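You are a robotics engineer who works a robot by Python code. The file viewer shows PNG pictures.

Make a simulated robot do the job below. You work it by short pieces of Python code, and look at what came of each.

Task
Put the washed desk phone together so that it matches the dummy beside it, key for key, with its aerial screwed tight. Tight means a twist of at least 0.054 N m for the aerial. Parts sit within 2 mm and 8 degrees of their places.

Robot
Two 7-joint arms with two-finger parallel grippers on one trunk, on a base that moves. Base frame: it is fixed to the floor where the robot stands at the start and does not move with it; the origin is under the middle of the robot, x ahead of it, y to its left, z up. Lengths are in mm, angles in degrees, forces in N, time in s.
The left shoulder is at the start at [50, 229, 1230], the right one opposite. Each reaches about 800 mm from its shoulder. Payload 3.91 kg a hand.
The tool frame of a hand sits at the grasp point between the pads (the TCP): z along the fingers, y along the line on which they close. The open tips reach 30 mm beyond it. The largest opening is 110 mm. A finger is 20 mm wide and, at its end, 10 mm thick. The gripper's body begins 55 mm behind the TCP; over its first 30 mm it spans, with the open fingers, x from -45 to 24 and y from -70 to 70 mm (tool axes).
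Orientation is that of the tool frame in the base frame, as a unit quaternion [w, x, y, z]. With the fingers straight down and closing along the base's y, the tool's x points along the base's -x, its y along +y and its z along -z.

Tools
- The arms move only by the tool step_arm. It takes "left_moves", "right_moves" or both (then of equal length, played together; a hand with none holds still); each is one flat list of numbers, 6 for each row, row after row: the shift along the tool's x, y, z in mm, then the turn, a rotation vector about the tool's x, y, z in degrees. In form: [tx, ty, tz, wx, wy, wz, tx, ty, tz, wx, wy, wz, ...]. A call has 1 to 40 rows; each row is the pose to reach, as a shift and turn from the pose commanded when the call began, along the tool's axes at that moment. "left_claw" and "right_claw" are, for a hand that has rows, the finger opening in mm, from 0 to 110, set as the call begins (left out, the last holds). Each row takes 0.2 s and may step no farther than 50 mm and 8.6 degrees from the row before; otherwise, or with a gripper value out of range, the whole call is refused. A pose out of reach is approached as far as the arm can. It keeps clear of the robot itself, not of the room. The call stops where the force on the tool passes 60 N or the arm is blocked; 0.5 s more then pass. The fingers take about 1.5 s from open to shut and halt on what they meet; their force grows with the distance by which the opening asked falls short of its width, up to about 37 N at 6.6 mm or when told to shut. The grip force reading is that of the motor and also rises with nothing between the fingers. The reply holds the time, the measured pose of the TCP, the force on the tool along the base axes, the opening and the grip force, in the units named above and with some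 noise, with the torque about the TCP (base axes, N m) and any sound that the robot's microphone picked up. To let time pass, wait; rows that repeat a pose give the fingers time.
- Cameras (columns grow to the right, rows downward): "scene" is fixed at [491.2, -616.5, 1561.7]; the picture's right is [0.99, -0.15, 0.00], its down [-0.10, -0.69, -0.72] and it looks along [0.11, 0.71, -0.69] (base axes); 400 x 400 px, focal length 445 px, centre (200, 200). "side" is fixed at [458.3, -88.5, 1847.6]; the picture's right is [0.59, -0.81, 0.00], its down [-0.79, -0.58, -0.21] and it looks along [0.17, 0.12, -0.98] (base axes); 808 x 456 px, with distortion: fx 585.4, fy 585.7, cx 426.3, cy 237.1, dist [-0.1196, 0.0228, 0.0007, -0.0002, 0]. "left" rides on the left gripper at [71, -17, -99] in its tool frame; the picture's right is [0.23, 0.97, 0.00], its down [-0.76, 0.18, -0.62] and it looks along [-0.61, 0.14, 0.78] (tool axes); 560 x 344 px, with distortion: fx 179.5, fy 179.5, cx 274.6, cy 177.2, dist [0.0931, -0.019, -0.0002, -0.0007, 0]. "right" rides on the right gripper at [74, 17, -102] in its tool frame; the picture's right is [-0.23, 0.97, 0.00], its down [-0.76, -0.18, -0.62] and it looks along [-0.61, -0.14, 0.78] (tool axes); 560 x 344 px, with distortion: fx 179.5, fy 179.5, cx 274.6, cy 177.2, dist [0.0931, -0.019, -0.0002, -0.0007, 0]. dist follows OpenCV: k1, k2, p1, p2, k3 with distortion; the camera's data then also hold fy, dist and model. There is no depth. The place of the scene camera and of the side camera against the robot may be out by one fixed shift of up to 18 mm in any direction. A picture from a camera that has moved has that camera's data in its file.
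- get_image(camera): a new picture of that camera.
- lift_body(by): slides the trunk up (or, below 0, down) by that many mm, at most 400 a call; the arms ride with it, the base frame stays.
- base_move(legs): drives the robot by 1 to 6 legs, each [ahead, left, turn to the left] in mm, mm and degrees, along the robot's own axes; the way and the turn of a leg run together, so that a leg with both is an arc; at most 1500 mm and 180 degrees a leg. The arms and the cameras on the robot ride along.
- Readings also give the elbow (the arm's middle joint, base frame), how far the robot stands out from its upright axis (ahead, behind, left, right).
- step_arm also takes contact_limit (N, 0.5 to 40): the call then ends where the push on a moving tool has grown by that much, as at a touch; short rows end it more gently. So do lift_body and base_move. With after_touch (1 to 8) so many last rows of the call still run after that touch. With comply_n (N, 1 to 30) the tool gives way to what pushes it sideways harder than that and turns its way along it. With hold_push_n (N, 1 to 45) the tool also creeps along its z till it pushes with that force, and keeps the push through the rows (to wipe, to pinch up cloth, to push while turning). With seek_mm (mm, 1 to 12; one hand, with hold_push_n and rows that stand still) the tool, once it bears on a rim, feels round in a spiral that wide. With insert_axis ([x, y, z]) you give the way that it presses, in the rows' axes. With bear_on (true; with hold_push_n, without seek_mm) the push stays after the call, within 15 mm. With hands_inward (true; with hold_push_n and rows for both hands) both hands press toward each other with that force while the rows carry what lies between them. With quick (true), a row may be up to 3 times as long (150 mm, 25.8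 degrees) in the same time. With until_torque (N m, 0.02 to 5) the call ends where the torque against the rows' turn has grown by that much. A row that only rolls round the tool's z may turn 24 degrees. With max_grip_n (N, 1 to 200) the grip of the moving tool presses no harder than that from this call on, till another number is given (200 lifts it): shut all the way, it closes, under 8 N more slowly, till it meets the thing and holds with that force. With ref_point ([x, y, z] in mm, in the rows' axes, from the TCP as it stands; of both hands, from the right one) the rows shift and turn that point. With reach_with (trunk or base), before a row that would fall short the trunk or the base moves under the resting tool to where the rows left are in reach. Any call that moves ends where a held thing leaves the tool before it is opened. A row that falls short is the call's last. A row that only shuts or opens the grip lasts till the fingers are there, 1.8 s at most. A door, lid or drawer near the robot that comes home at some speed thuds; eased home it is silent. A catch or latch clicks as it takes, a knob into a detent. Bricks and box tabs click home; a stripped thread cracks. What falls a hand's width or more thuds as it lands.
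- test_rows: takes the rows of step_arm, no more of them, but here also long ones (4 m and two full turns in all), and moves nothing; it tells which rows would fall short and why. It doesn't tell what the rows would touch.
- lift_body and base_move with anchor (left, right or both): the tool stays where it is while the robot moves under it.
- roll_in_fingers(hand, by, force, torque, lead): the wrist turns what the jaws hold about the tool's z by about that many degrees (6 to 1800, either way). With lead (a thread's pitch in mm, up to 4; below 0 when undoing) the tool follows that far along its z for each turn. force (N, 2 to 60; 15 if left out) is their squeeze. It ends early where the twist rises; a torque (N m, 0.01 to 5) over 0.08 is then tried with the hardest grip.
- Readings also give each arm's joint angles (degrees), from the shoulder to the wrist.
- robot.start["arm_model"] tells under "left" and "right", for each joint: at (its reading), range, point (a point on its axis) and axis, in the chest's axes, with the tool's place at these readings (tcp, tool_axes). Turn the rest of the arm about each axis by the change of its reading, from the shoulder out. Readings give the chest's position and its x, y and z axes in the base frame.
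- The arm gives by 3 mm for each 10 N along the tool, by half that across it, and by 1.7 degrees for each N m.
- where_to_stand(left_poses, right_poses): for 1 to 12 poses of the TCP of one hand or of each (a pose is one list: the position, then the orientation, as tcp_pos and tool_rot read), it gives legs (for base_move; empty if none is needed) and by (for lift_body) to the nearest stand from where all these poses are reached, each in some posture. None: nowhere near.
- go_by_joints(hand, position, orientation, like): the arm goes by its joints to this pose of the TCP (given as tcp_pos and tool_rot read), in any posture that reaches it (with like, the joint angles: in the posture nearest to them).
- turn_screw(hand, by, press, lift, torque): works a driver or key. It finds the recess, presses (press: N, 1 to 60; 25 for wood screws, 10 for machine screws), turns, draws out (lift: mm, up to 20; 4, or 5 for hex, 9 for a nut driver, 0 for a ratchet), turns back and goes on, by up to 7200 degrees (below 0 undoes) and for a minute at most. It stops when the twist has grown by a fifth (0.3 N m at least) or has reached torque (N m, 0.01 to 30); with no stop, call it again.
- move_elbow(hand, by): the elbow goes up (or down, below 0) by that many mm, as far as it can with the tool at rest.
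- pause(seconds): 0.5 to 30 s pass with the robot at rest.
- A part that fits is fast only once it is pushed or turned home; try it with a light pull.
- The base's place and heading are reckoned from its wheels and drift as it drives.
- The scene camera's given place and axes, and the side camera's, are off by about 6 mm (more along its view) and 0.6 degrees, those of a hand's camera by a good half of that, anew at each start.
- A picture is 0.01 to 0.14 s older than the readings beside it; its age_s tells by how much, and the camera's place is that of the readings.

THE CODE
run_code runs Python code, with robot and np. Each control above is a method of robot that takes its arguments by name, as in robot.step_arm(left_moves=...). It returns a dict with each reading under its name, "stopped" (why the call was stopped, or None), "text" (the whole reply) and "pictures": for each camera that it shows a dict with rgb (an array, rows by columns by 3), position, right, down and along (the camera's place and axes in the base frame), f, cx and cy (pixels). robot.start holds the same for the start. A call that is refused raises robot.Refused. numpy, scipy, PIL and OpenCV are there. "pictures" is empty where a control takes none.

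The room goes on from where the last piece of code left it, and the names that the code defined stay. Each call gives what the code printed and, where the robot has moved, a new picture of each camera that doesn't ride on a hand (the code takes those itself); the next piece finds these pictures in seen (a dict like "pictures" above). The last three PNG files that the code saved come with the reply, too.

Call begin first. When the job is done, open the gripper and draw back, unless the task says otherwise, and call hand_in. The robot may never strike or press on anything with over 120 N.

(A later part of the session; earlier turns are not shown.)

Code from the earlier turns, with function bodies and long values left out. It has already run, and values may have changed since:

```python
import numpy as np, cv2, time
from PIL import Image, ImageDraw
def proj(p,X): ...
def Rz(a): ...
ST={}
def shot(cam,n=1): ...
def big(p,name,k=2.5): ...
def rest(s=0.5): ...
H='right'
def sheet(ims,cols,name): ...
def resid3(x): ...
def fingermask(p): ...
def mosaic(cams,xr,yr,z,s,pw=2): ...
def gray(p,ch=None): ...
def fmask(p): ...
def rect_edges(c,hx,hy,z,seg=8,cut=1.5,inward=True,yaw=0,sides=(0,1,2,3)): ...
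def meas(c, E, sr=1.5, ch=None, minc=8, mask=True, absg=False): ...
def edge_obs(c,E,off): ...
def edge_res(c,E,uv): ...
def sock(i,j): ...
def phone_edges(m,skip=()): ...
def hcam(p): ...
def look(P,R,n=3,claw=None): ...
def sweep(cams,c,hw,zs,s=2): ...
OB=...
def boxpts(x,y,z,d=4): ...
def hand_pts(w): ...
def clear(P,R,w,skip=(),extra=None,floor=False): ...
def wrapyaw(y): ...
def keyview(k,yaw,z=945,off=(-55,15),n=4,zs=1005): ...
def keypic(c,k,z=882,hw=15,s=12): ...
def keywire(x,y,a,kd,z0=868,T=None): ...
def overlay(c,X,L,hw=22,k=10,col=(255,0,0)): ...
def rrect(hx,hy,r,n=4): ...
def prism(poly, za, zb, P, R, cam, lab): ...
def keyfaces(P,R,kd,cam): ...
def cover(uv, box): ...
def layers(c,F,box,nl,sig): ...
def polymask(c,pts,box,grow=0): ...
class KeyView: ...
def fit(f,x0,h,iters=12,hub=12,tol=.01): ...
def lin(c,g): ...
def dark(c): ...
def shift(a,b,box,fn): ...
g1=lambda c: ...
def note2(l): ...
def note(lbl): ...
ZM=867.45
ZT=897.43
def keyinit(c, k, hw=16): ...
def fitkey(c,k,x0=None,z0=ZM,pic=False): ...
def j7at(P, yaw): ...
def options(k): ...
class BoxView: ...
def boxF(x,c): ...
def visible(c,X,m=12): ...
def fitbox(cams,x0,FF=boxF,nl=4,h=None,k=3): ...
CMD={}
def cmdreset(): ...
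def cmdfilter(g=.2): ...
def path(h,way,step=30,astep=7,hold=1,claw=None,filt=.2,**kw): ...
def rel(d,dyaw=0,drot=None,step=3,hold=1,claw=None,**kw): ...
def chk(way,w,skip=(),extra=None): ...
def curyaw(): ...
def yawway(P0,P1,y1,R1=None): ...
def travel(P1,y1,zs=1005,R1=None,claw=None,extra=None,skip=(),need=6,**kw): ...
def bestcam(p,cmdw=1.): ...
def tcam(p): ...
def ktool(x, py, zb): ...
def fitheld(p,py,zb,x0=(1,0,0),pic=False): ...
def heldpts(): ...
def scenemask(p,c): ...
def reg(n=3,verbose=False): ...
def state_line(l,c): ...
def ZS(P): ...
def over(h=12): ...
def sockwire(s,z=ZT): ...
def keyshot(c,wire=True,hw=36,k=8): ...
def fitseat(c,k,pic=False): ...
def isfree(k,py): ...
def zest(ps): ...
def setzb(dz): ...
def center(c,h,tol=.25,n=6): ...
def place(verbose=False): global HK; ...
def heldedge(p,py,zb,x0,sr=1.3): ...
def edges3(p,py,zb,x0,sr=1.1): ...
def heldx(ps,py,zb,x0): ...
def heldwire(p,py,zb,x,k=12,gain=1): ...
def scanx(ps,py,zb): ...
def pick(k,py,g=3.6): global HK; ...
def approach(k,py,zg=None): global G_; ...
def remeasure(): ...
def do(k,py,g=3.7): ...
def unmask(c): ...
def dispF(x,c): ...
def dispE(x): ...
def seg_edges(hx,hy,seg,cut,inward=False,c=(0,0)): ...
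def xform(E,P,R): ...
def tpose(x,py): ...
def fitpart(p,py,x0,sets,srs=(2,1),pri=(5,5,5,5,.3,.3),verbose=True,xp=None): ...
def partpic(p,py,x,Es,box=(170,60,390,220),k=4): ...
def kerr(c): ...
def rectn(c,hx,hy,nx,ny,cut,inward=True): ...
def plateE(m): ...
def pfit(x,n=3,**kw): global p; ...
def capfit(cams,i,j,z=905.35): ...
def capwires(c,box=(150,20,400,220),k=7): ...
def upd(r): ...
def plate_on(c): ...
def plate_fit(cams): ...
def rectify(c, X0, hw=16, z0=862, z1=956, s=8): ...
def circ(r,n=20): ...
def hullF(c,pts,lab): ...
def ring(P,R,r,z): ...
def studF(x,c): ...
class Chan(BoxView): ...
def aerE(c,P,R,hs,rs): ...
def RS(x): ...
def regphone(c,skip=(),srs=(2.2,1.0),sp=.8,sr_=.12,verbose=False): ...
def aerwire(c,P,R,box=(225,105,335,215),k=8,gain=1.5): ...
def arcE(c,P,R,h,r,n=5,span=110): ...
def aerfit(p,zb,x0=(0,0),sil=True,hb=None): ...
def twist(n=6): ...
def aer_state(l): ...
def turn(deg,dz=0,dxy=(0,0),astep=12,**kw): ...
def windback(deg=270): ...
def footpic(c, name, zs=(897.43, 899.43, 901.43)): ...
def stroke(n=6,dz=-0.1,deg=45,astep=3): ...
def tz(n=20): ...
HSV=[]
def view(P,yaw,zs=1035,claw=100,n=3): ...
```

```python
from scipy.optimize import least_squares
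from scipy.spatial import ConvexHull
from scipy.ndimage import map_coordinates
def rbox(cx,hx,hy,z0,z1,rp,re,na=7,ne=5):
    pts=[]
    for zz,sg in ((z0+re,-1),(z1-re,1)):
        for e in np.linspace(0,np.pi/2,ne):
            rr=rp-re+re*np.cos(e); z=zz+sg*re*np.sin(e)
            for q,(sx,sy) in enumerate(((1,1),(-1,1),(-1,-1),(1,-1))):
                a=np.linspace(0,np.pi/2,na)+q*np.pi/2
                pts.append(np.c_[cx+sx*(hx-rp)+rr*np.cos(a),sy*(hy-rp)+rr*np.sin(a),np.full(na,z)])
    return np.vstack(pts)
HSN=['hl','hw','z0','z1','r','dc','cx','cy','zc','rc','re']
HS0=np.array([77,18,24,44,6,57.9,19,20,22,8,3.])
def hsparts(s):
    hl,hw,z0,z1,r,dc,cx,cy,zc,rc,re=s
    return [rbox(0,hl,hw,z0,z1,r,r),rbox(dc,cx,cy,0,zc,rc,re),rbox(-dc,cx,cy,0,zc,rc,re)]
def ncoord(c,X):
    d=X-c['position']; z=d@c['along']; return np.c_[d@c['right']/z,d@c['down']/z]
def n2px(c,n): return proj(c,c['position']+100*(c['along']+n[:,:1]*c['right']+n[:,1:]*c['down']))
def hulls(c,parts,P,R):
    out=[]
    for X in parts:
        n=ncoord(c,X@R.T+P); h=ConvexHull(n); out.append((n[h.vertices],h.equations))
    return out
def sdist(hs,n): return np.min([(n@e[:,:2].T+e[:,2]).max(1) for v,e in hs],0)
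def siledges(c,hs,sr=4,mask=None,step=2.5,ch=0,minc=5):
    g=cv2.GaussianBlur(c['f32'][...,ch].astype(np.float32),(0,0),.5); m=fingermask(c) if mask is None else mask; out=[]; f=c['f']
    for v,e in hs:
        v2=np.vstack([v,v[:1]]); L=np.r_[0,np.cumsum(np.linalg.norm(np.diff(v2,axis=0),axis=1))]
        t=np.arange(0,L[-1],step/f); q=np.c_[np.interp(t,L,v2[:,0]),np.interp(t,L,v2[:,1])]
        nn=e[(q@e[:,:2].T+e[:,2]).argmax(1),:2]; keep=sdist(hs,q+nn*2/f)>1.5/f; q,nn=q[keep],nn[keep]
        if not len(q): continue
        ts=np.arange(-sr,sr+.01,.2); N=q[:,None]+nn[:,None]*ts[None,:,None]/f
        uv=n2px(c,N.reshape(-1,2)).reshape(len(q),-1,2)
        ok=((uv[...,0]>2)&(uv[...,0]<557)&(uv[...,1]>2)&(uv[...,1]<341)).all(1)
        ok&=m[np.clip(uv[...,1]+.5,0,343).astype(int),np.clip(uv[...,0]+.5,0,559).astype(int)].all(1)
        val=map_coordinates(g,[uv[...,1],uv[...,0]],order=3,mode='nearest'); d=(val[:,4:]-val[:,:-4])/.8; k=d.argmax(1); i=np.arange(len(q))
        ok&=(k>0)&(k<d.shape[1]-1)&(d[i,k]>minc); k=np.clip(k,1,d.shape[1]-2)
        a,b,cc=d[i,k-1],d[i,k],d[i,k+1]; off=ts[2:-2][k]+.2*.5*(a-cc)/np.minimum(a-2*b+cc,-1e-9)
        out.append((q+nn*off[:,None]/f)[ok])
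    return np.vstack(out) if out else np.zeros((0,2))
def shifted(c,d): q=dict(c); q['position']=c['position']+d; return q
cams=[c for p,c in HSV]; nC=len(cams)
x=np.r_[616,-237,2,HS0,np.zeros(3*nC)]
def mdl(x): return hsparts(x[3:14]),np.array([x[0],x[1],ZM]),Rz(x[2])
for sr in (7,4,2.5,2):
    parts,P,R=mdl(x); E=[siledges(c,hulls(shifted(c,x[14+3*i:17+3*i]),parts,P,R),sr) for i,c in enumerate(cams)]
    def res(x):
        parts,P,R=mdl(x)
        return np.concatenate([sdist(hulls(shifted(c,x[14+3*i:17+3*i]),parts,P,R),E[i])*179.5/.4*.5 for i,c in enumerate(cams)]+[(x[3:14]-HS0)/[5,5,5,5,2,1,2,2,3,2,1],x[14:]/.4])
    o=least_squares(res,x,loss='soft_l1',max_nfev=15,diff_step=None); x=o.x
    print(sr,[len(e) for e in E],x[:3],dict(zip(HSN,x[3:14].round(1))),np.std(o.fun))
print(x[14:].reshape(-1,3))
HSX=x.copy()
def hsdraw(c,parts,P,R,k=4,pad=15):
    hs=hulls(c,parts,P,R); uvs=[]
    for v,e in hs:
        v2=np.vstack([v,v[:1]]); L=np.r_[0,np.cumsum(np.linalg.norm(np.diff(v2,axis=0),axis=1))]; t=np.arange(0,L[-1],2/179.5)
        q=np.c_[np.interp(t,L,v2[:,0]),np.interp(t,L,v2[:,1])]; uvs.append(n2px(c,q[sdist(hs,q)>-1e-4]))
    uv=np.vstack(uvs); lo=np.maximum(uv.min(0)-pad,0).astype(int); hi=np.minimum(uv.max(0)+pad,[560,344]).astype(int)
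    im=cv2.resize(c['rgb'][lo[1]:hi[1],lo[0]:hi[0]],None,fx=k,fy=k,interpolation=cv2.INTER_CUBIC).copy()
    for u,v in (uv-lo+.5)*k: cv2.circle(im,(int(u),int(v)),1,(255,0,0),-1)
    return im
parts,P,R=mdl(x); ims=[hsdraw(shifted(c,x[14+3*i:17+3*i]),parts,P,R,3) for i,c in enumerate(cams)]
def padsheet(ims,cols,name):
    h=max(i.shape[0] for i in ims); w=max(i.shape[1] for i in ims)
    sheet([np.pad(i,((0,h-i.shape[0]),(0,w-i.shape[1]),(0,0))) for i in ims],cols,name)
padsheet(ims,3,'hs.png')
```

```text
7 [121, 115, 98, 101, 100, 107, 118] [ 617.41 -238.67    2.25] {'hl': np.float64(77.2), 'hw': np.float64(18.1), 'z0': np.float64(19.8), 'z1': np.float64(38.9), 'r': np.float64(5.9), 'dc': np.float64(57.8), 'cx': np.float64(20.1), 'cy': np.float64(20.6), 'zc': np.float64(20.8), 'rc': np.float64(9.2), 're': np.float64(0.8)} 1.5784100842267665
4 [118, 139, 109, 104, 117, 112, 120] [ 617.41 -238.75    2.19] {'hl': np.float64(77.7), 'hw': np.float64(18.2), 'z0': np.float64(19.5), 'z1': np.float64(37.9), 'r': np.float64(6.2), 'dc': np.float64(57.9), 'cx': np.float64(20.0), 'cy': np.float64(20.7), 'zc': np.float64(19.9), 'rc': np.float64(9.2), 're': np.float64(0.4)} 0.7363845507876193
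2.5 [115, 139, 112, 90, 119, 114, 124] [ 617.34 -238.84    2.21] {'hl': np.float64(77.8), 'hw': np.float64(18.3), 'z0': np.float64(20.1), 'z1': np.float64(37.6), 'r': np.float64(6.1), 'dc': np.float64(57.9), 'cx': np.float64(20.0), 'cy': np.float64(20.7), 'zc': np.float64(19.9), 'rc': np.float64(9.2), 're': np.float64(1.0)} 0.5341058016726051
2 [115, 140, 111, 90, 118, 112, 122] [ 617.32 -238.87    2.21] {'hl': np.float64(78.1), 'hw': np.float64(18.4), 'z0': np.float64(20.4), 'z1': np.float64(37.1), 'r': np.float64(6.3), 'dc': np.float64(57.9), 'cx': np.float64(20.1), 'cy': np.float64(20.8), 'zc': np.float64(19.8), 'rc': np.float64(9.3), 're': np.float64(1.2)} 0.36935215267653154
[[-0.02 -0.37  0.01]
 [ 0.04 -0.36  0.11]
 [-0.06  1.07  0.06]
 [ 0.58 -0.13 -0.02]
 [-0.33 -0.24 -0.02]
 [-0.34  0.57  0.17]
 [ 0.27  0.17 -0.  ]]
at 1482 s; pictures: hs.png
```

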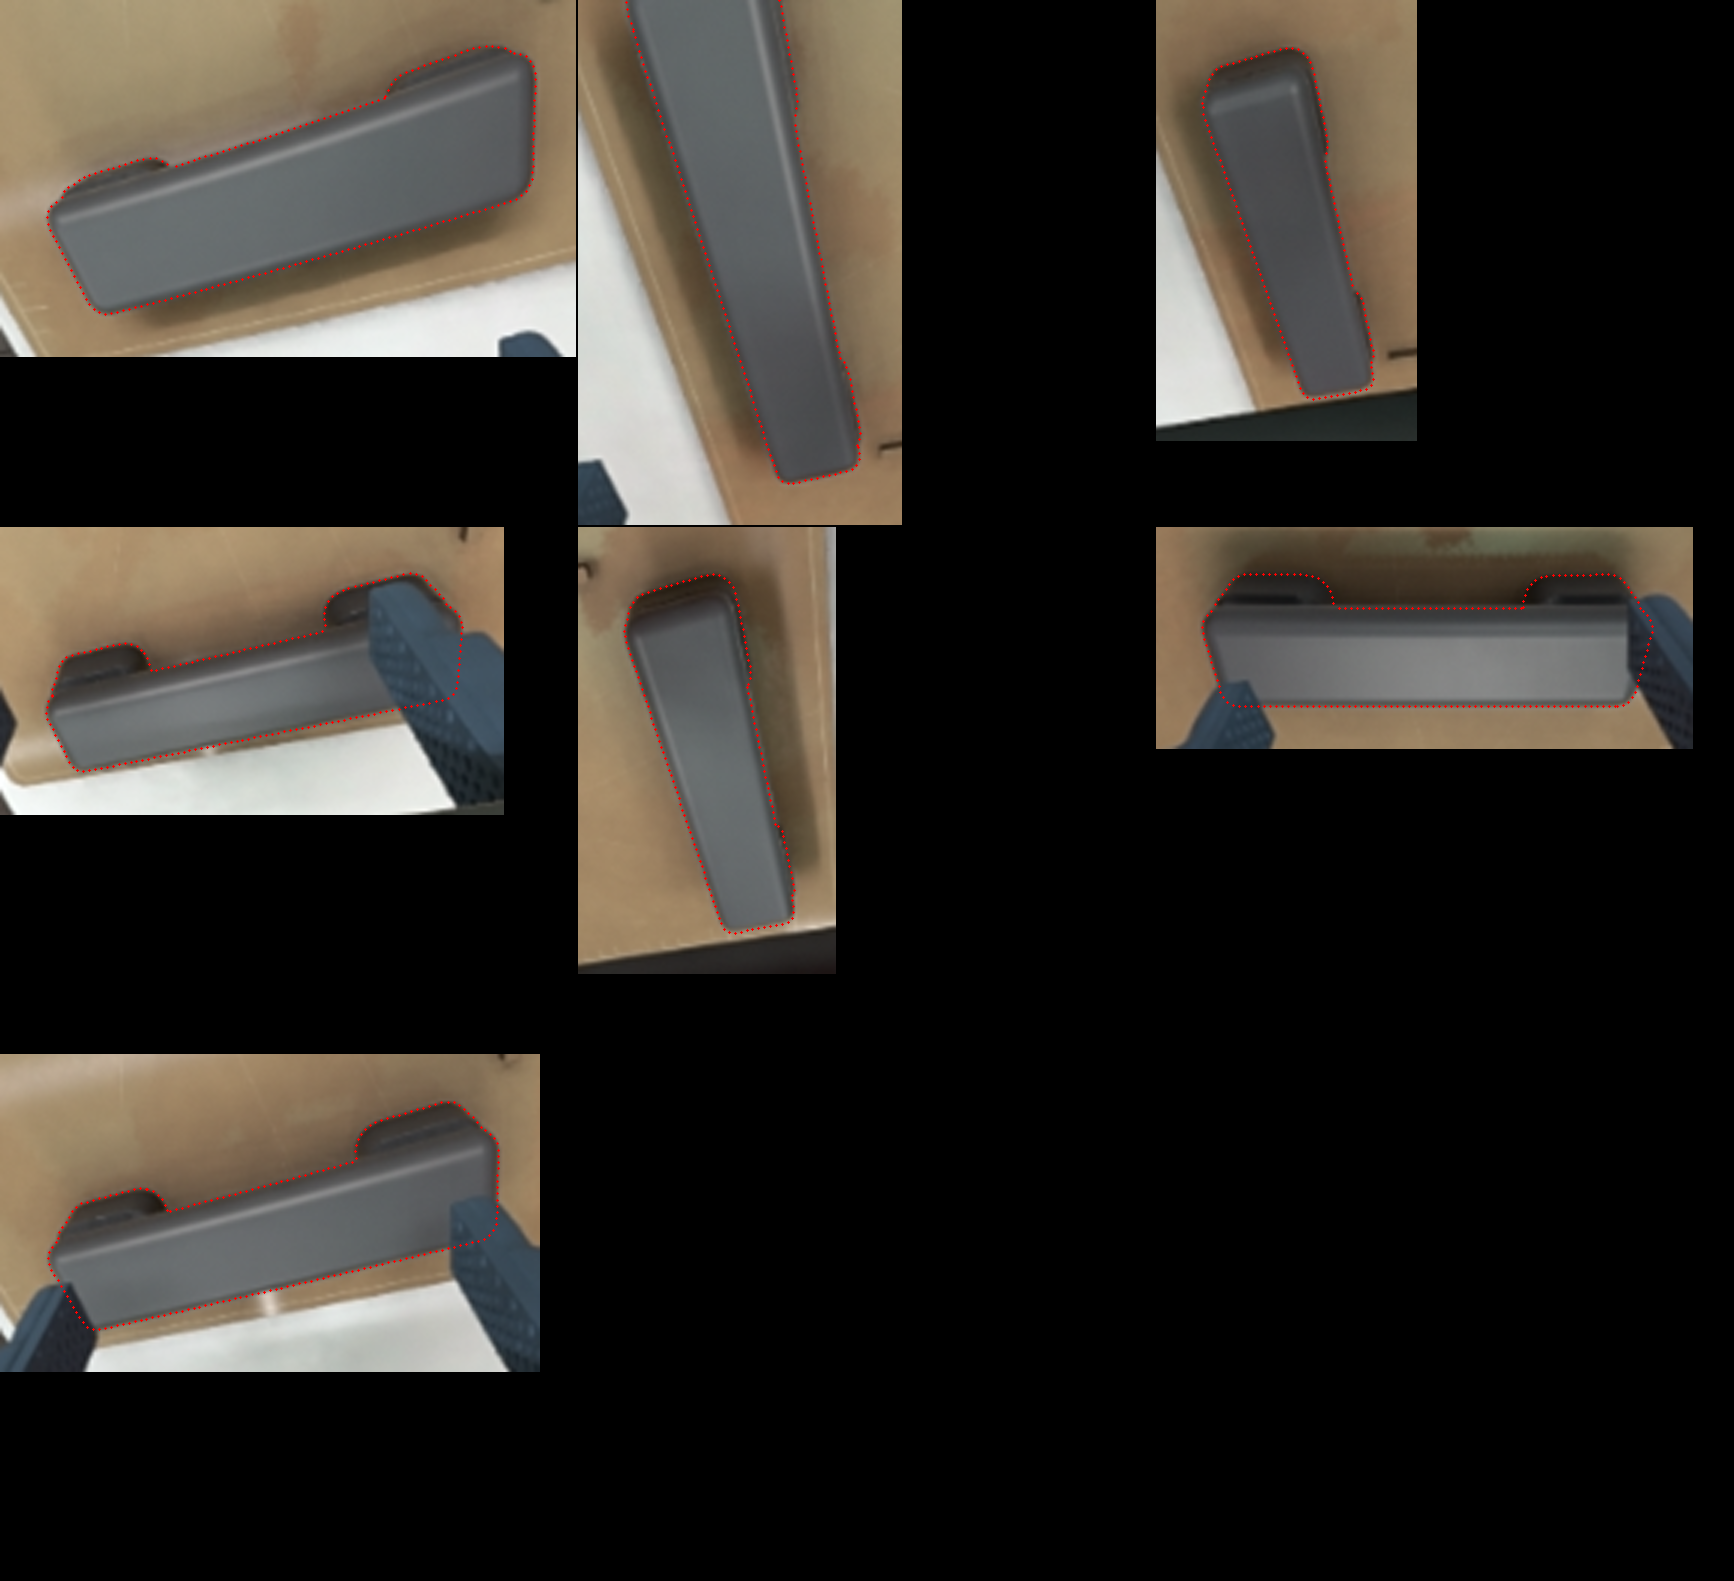

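```python
for it in range(2):
    parts,P,R=mdl(x); E=[siledges(c,hulls(shifted(c,x[14+3*i:17+3*i]),parts,P,R),2) for i,c in enumerate(cams)]
    o=least_squares(res,x,loss='soft_l1',max_nfev=30,x_scale='jac'); x=o.x
    print([len(e) for e in E],x[:3],dict(zip(HSN,map(float,x[3:14].round(1)))),np.std(o.fun))
HSX=x.copy()
DV=[]
for P,yaw in [((630,226,1010),0),((640,150,1020),-255)]:
    p,c=view(P,yaw,zs=1035); DV.append((p,c)); print(c['P'],ST['r']['right_joint angles'])
    big(c,'d%d.png'%len(DV),3)
```

```text
[114, 137, 110, 92, 119, 112, 121] [ 617.32 -238.87    2.2 ] {'hl': 78.2, 'hw': 18.4, 'z0': 20.4, 'z1': 36.9, 'r': 6.4, 'dc': 57.9, 'cx': 20.1, 'cy': 20.8, 'zc': 19.9, 'rc': 9.4, 're': 1.2} 0.28055804323846717
[114, 135, 110, 95, 119, 112, 121] [ 617.32 -238.87    2.2 ] {'hl': 78.2, 'hw': 18.4, 'z0': 20.4, 'z1': 36.9, 'r': 6.3, 'dc': 57.9, 'cx': 20.1, 'cy': 20.8, 'zc': 20.0, 'rc': 9.4, 're': 1.2} 0.2779331652077626
[ 629.85  226.21 1009.8 ] [80.1, 9.6, -81.2, 80.6, -101.0, 95.5, -95.3]
[ 641.12  149.83 1020.02] [77.1, 23.2, -76.2, 93.2, -101.4, 99.0, 157.6]
at 1498 s; pictures: scene, side, d1.png, d2.png
```

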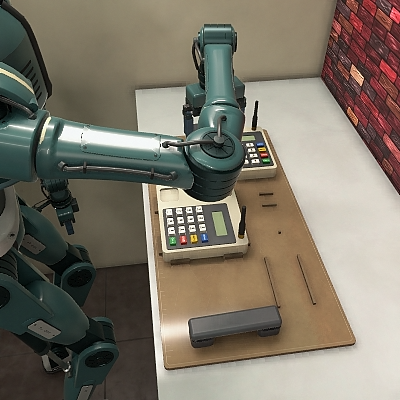

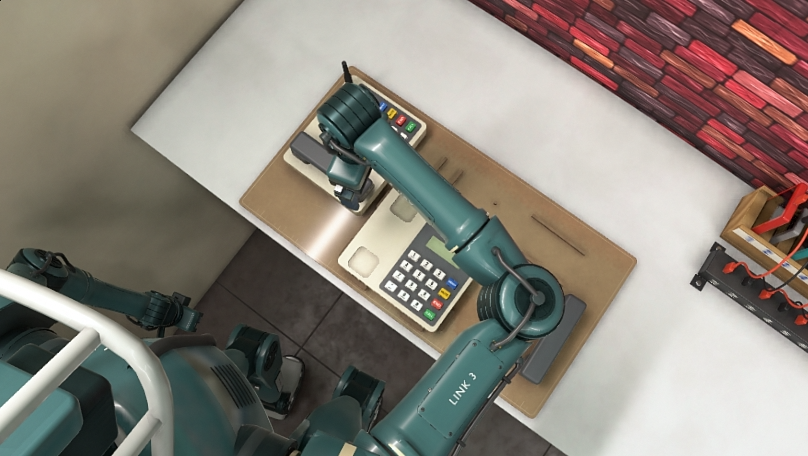

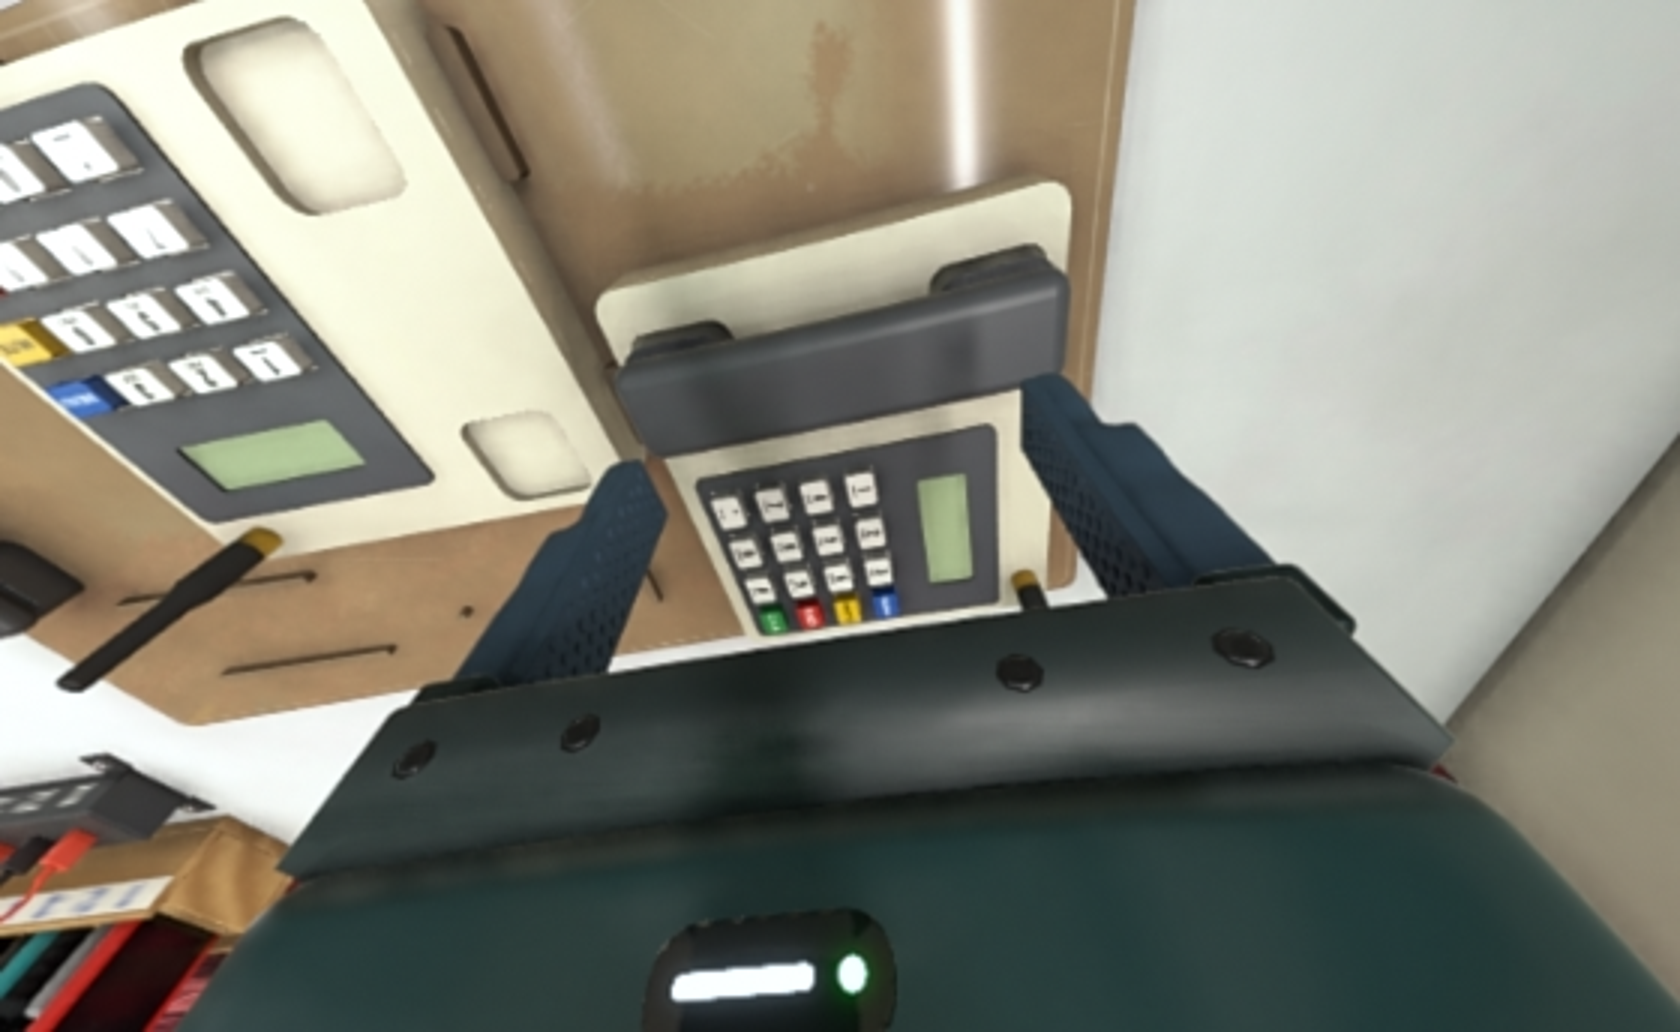

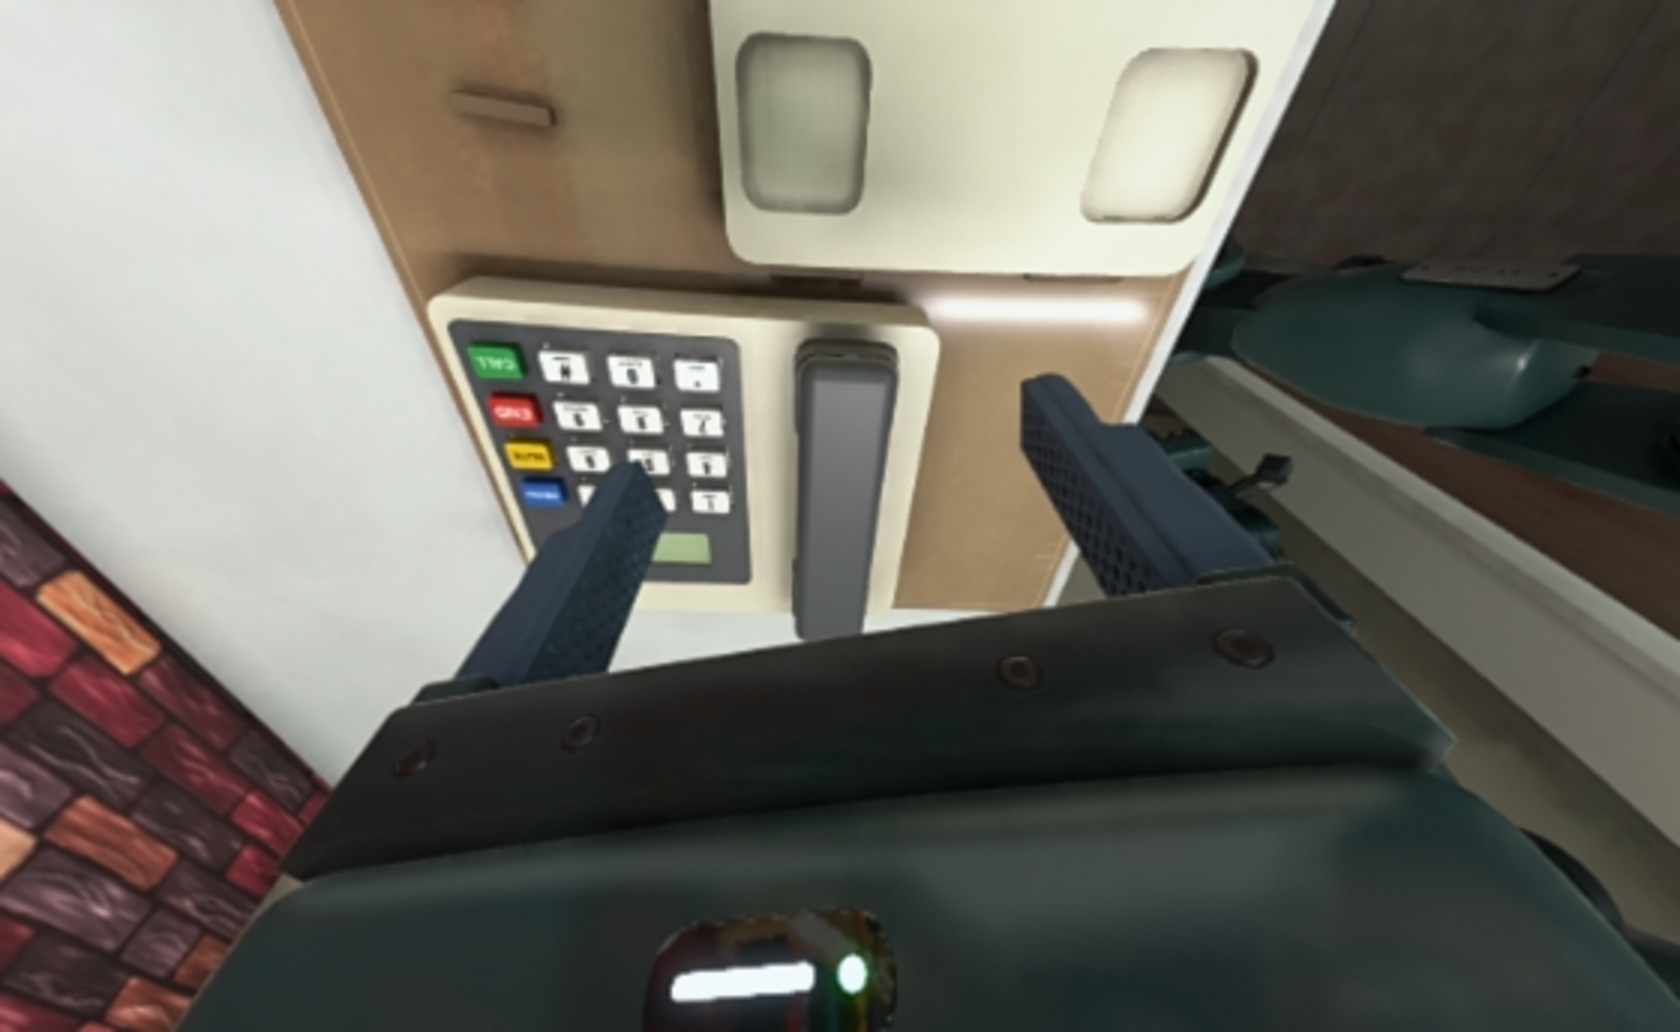

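```python
for P,yaw in [((650,226,1020),-180),((630,275,1020),-90)]:
    p,c=view(P,yaw,zs=1035); DV.append((p,c)); print(c['P'],ST['r']['right_joint angles'])
    big(c,'d%d.png'%len(DV),3)
def seated(s,dep):
    hl,hw,z0,z1,r,dc,cx,cy,zc,rc,re=s
    return [rbox(0,hl,hw,z0,z1,r,r),rbox(dc,cx+.7,cy+.9,dep,dep+.3,rc+.7,.1),rbox(-dc,cx+.7,cy+.9,dep,dep+.3,rc+.7,.1),rbox(dc,cx,cy,dep,zc,rc,re),rbox(-dc,cx,cy,dep,zc,rc,re)]
def fitseated(cams,y0,sdev=.4,srs=(6,4,2.5,2)):
    y=np.r_[y0,np.zeros(3*len(cams))]
    def m(y): return seated(HSX[3:14],max(ZT-y[2],0)),y[:3],Rz(y[3])
    for sr in srs:
        parts,P,R=m(y); E=[siledges(c,hulls(shifted(c,y[4+3*i:7+3*i]),parts,P,R),sr) for i,c in enumerate(cams)]
        def res(y):
            parts,P,R=m(y)
            return np.concatenate([sdist(hulls(shifted(c,y[4+3*i:7+3*i]),parts,P,R),E[i])*179.5/.4*.5 for i,c in enumerate(cams)]+[y[4:]/sdev])
        o=least_squares(res,y,loss='soft_l1',max_nfev=15,x_scale='jac'); y=o.x
        print(sr,[len(e) for e in E],y[:4],np.std(o.fun))
    parts,P,R=m(y); padsheet([hsdraw(shifted(c,y[4+3*i:7+3*i]),parts,P,R,3) for i,c in enumerate(cams)],3,'hs.png'); return y
yd=fitseated([c for p,c in DV],[635,226,891,90])
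```

```text
[ 650.61  226.07 1019.48] [81.7, 9.1, -81.1, 76.0, -99.8, 95.5, 81.1]
[ 630.37  274.27 1019.91] [84.5, 0.6, -85.0, 69.1, -97.0, 92.8, -7.0]
6 [127, 112, 99, 138] [632.76 228.81 891.61  89.36] 0.786104763387408
4 [132, 114, 105, 148] [632.68 229.09 891.62  89.36] 0.5184935184973923
2.5 [133, 115, 116, 148] [632.61 229.09 891.59  89.36] 0.49364207820300815
2 [130, 115, 120, 148] [632.63 229.09 891.52  89.36] 0.44265857194645986
at 1506 s; pictures: scene, side, d3.png, d4.png, hs.png
```

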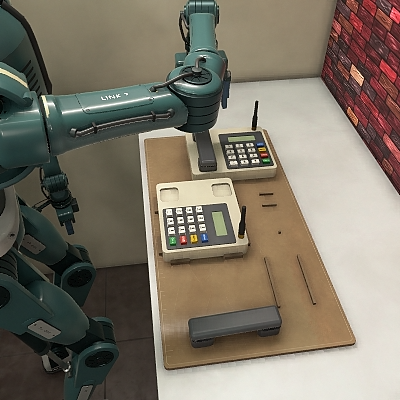

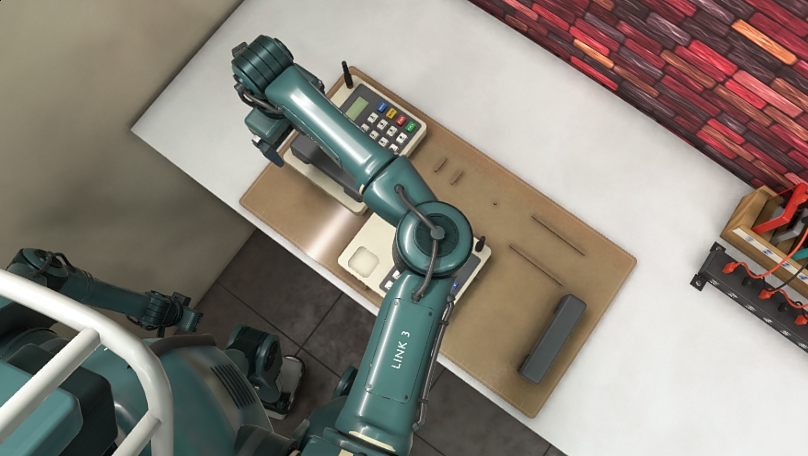

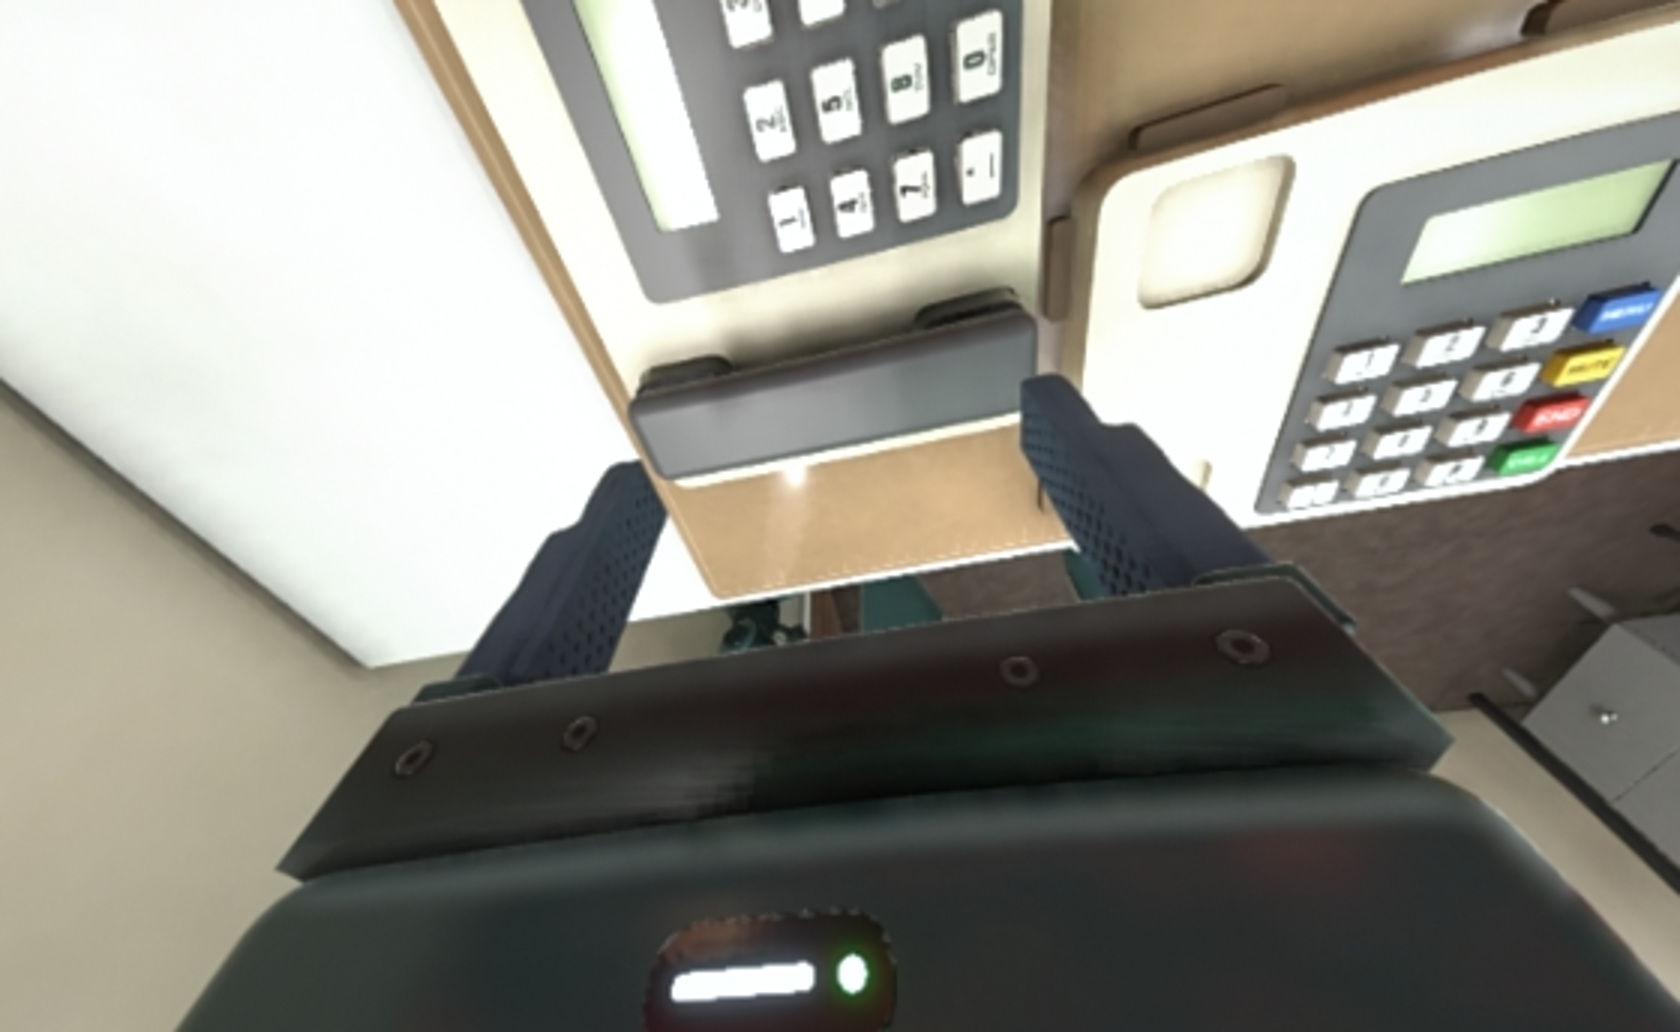

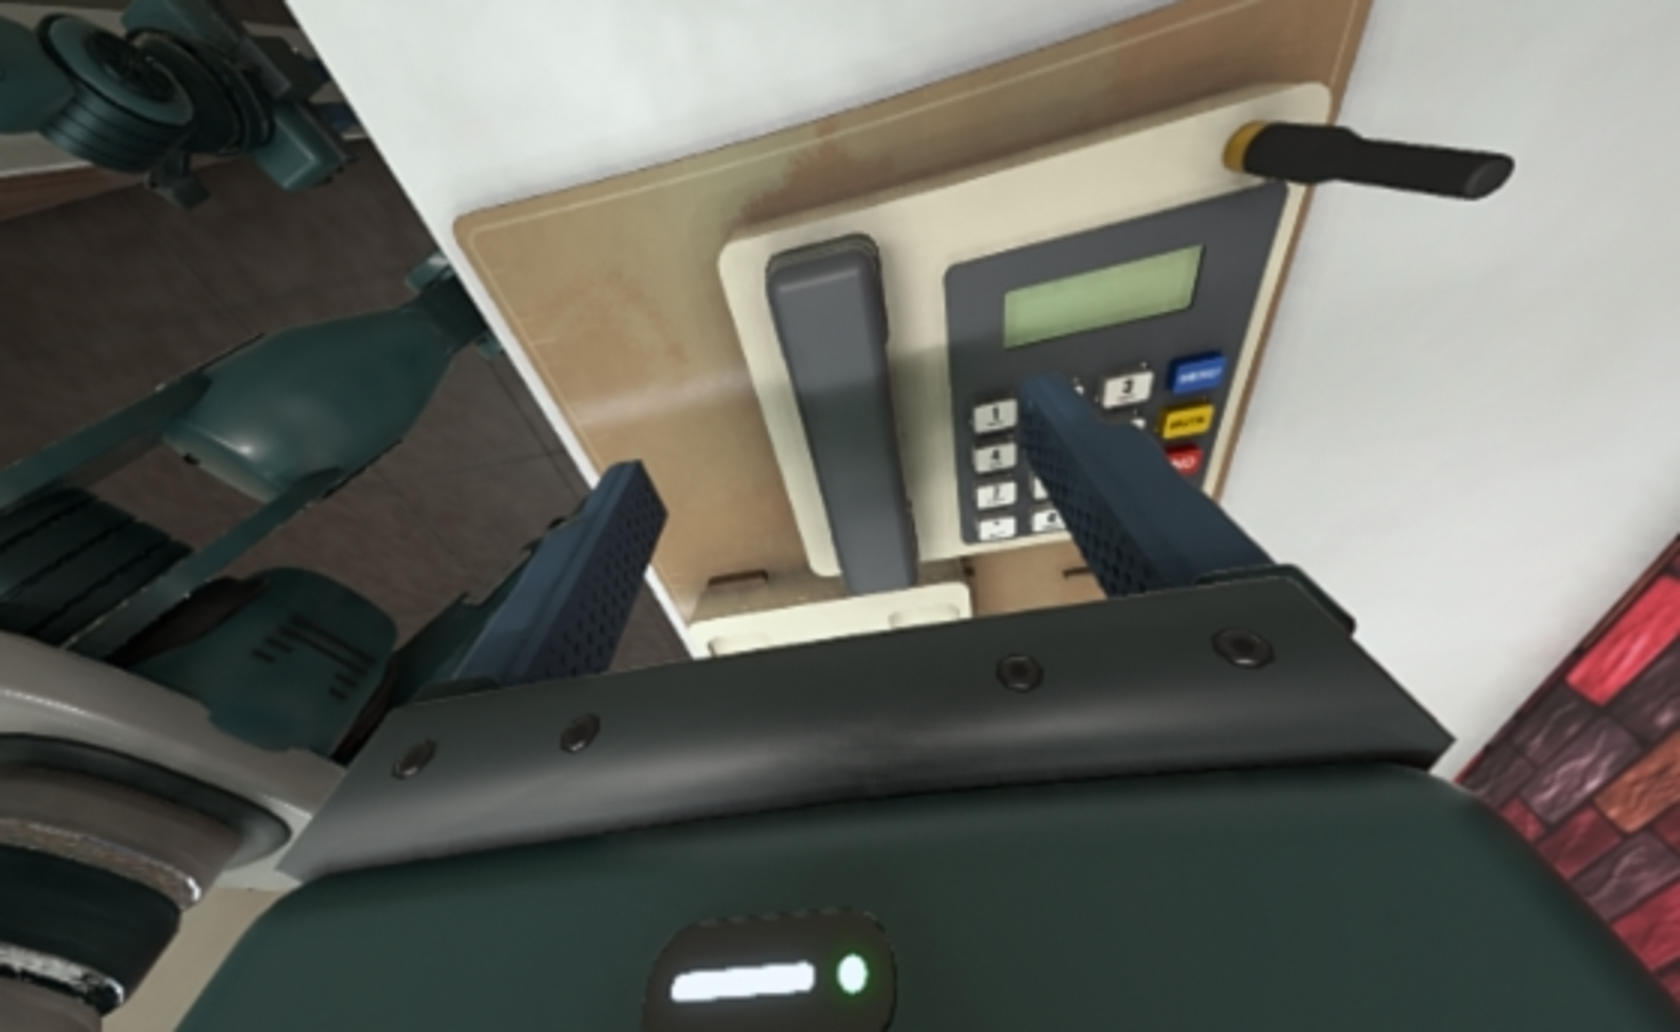

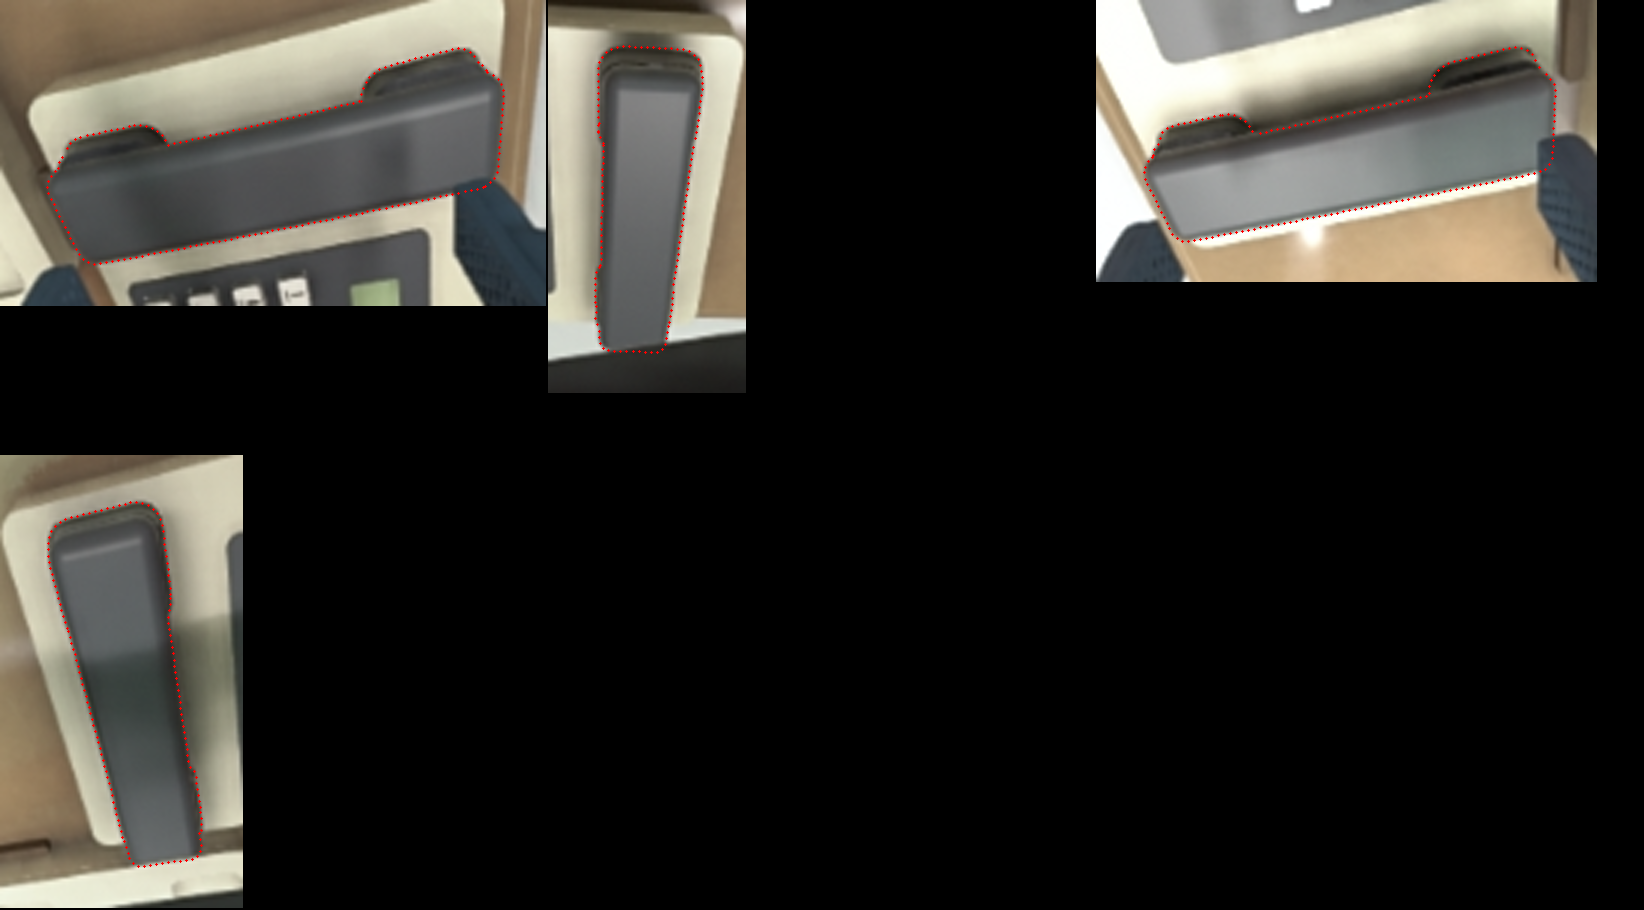

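```python
OB['dhs']=(632.6,229,21,79,0,930); OB['hs']=(617.3,-238.9,78.5,21,2.2,904.5)
HP=hsparts(HSX[3:14])
travel((617.3,-238.9,950),2.2,zs=1035,claw=64)
rest(.5); p=shot(H,4); c=bestcam(p); print(c['P'],ST['r']['right_joint angles'])
def fitmat(c,y0,srs=(4,2.5,2)):
    y=np.array(y0,float)
    for sr in srs:
        E=siledges(c,hulls(c,HP,np.r_[y[:2],ZM],Rz(y[2])),sr)
        o=least_squares(lambda y: sdist(hulls(c,HP,np.r_[y[:2],ZM],Rz(y[2])),E)*179.5/.8,y,loss='soft_l1',max_nfev=15,x_scale='jac'); y=o.x
    print(len(E),y,np.std(o.fun)); return y
y=fitmat(c,[617.3,-238.9,2.2]); print('tool-handset',c['P'][:2]-y[:2])
Image.fromarray(hsdraw(c,HP,np.r_[y[:2],ZM],Rz(y[2]),4,60)).save('hs.png')
```

```text
[ 617.06 -239.29  949.95] [68.5, 89.6, -85.0, 113.4, -96.8, 74.9, -142.5]
186 [ 618.3  -238.18    2.21] 0.2624914017996497
tool-handset [-1.24 -1.11]
at 1512 s; pictures: scene, side, hs.png
```

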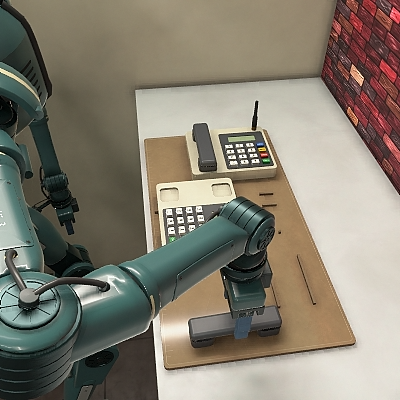

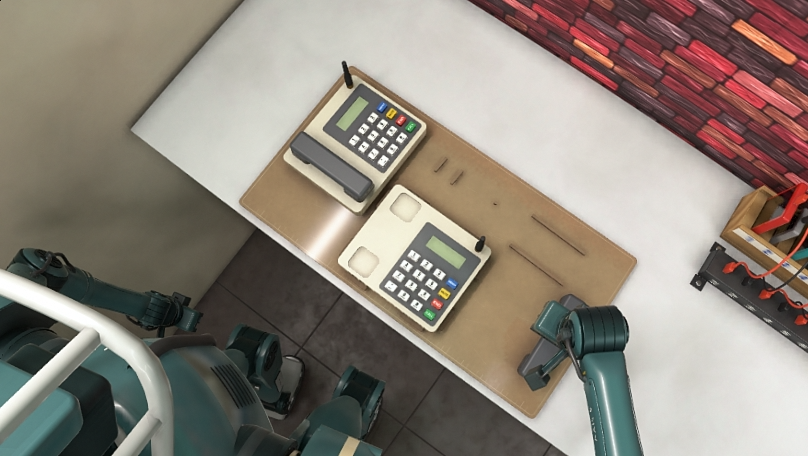

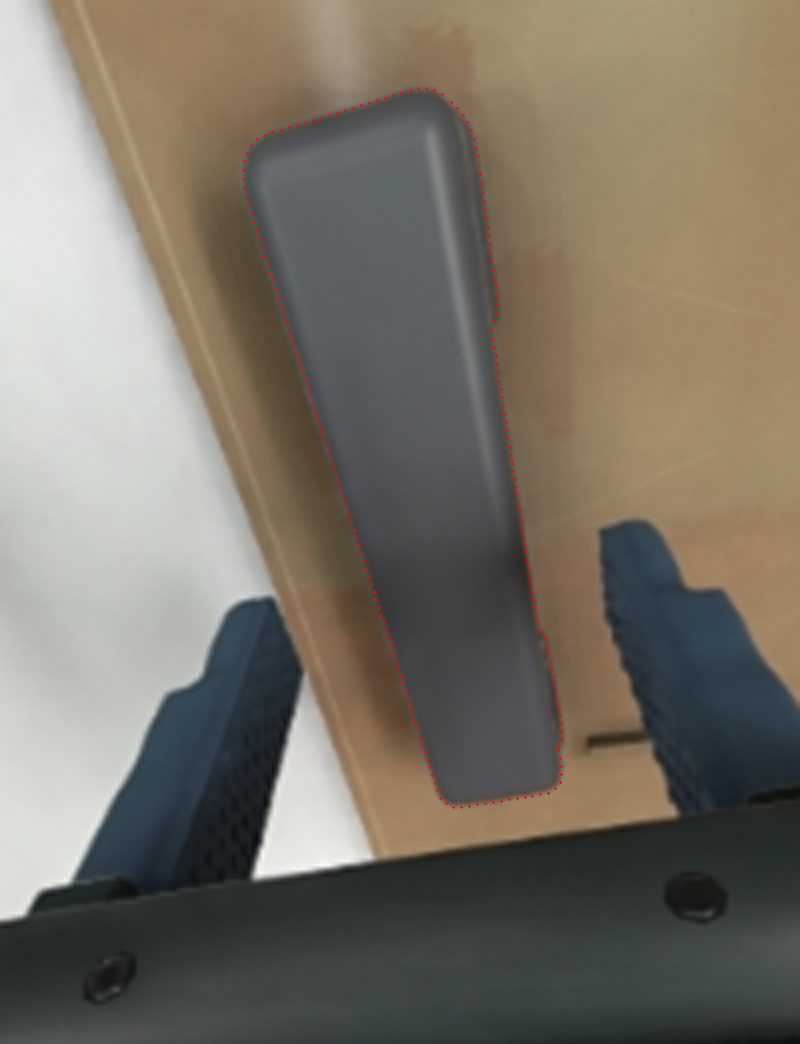

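```python
rel([0.9,0.9,0])
r=rel([0,0,913-CMD['P'][2]],step=6,contact_limit=5); print(r['right_tcp_pos'],r['stopped'],r['right_contact_force'])
rest(.5); p=shot(H,4); c=bestcam(p); y=fitmat(c,y); print('tool-handset',c['P'][:2]-y[:2],c['P'])
Image.fromarray(hsdraw(c,HP,np.r_[y[:2],ZM],Rz(y[2]),4,60)).save('hs.png')
```

```text
[616.7, -237.5, 913.6] None [-0.1, 0.5, -0.7]
139 [ 617.6  -239.23    2.25] 0.4148339380252204
tool-handset [-0.01  0.89] [ 617.59 -238.34  913.28]
at 1515 s; pictures: scene, side, hs.png
```

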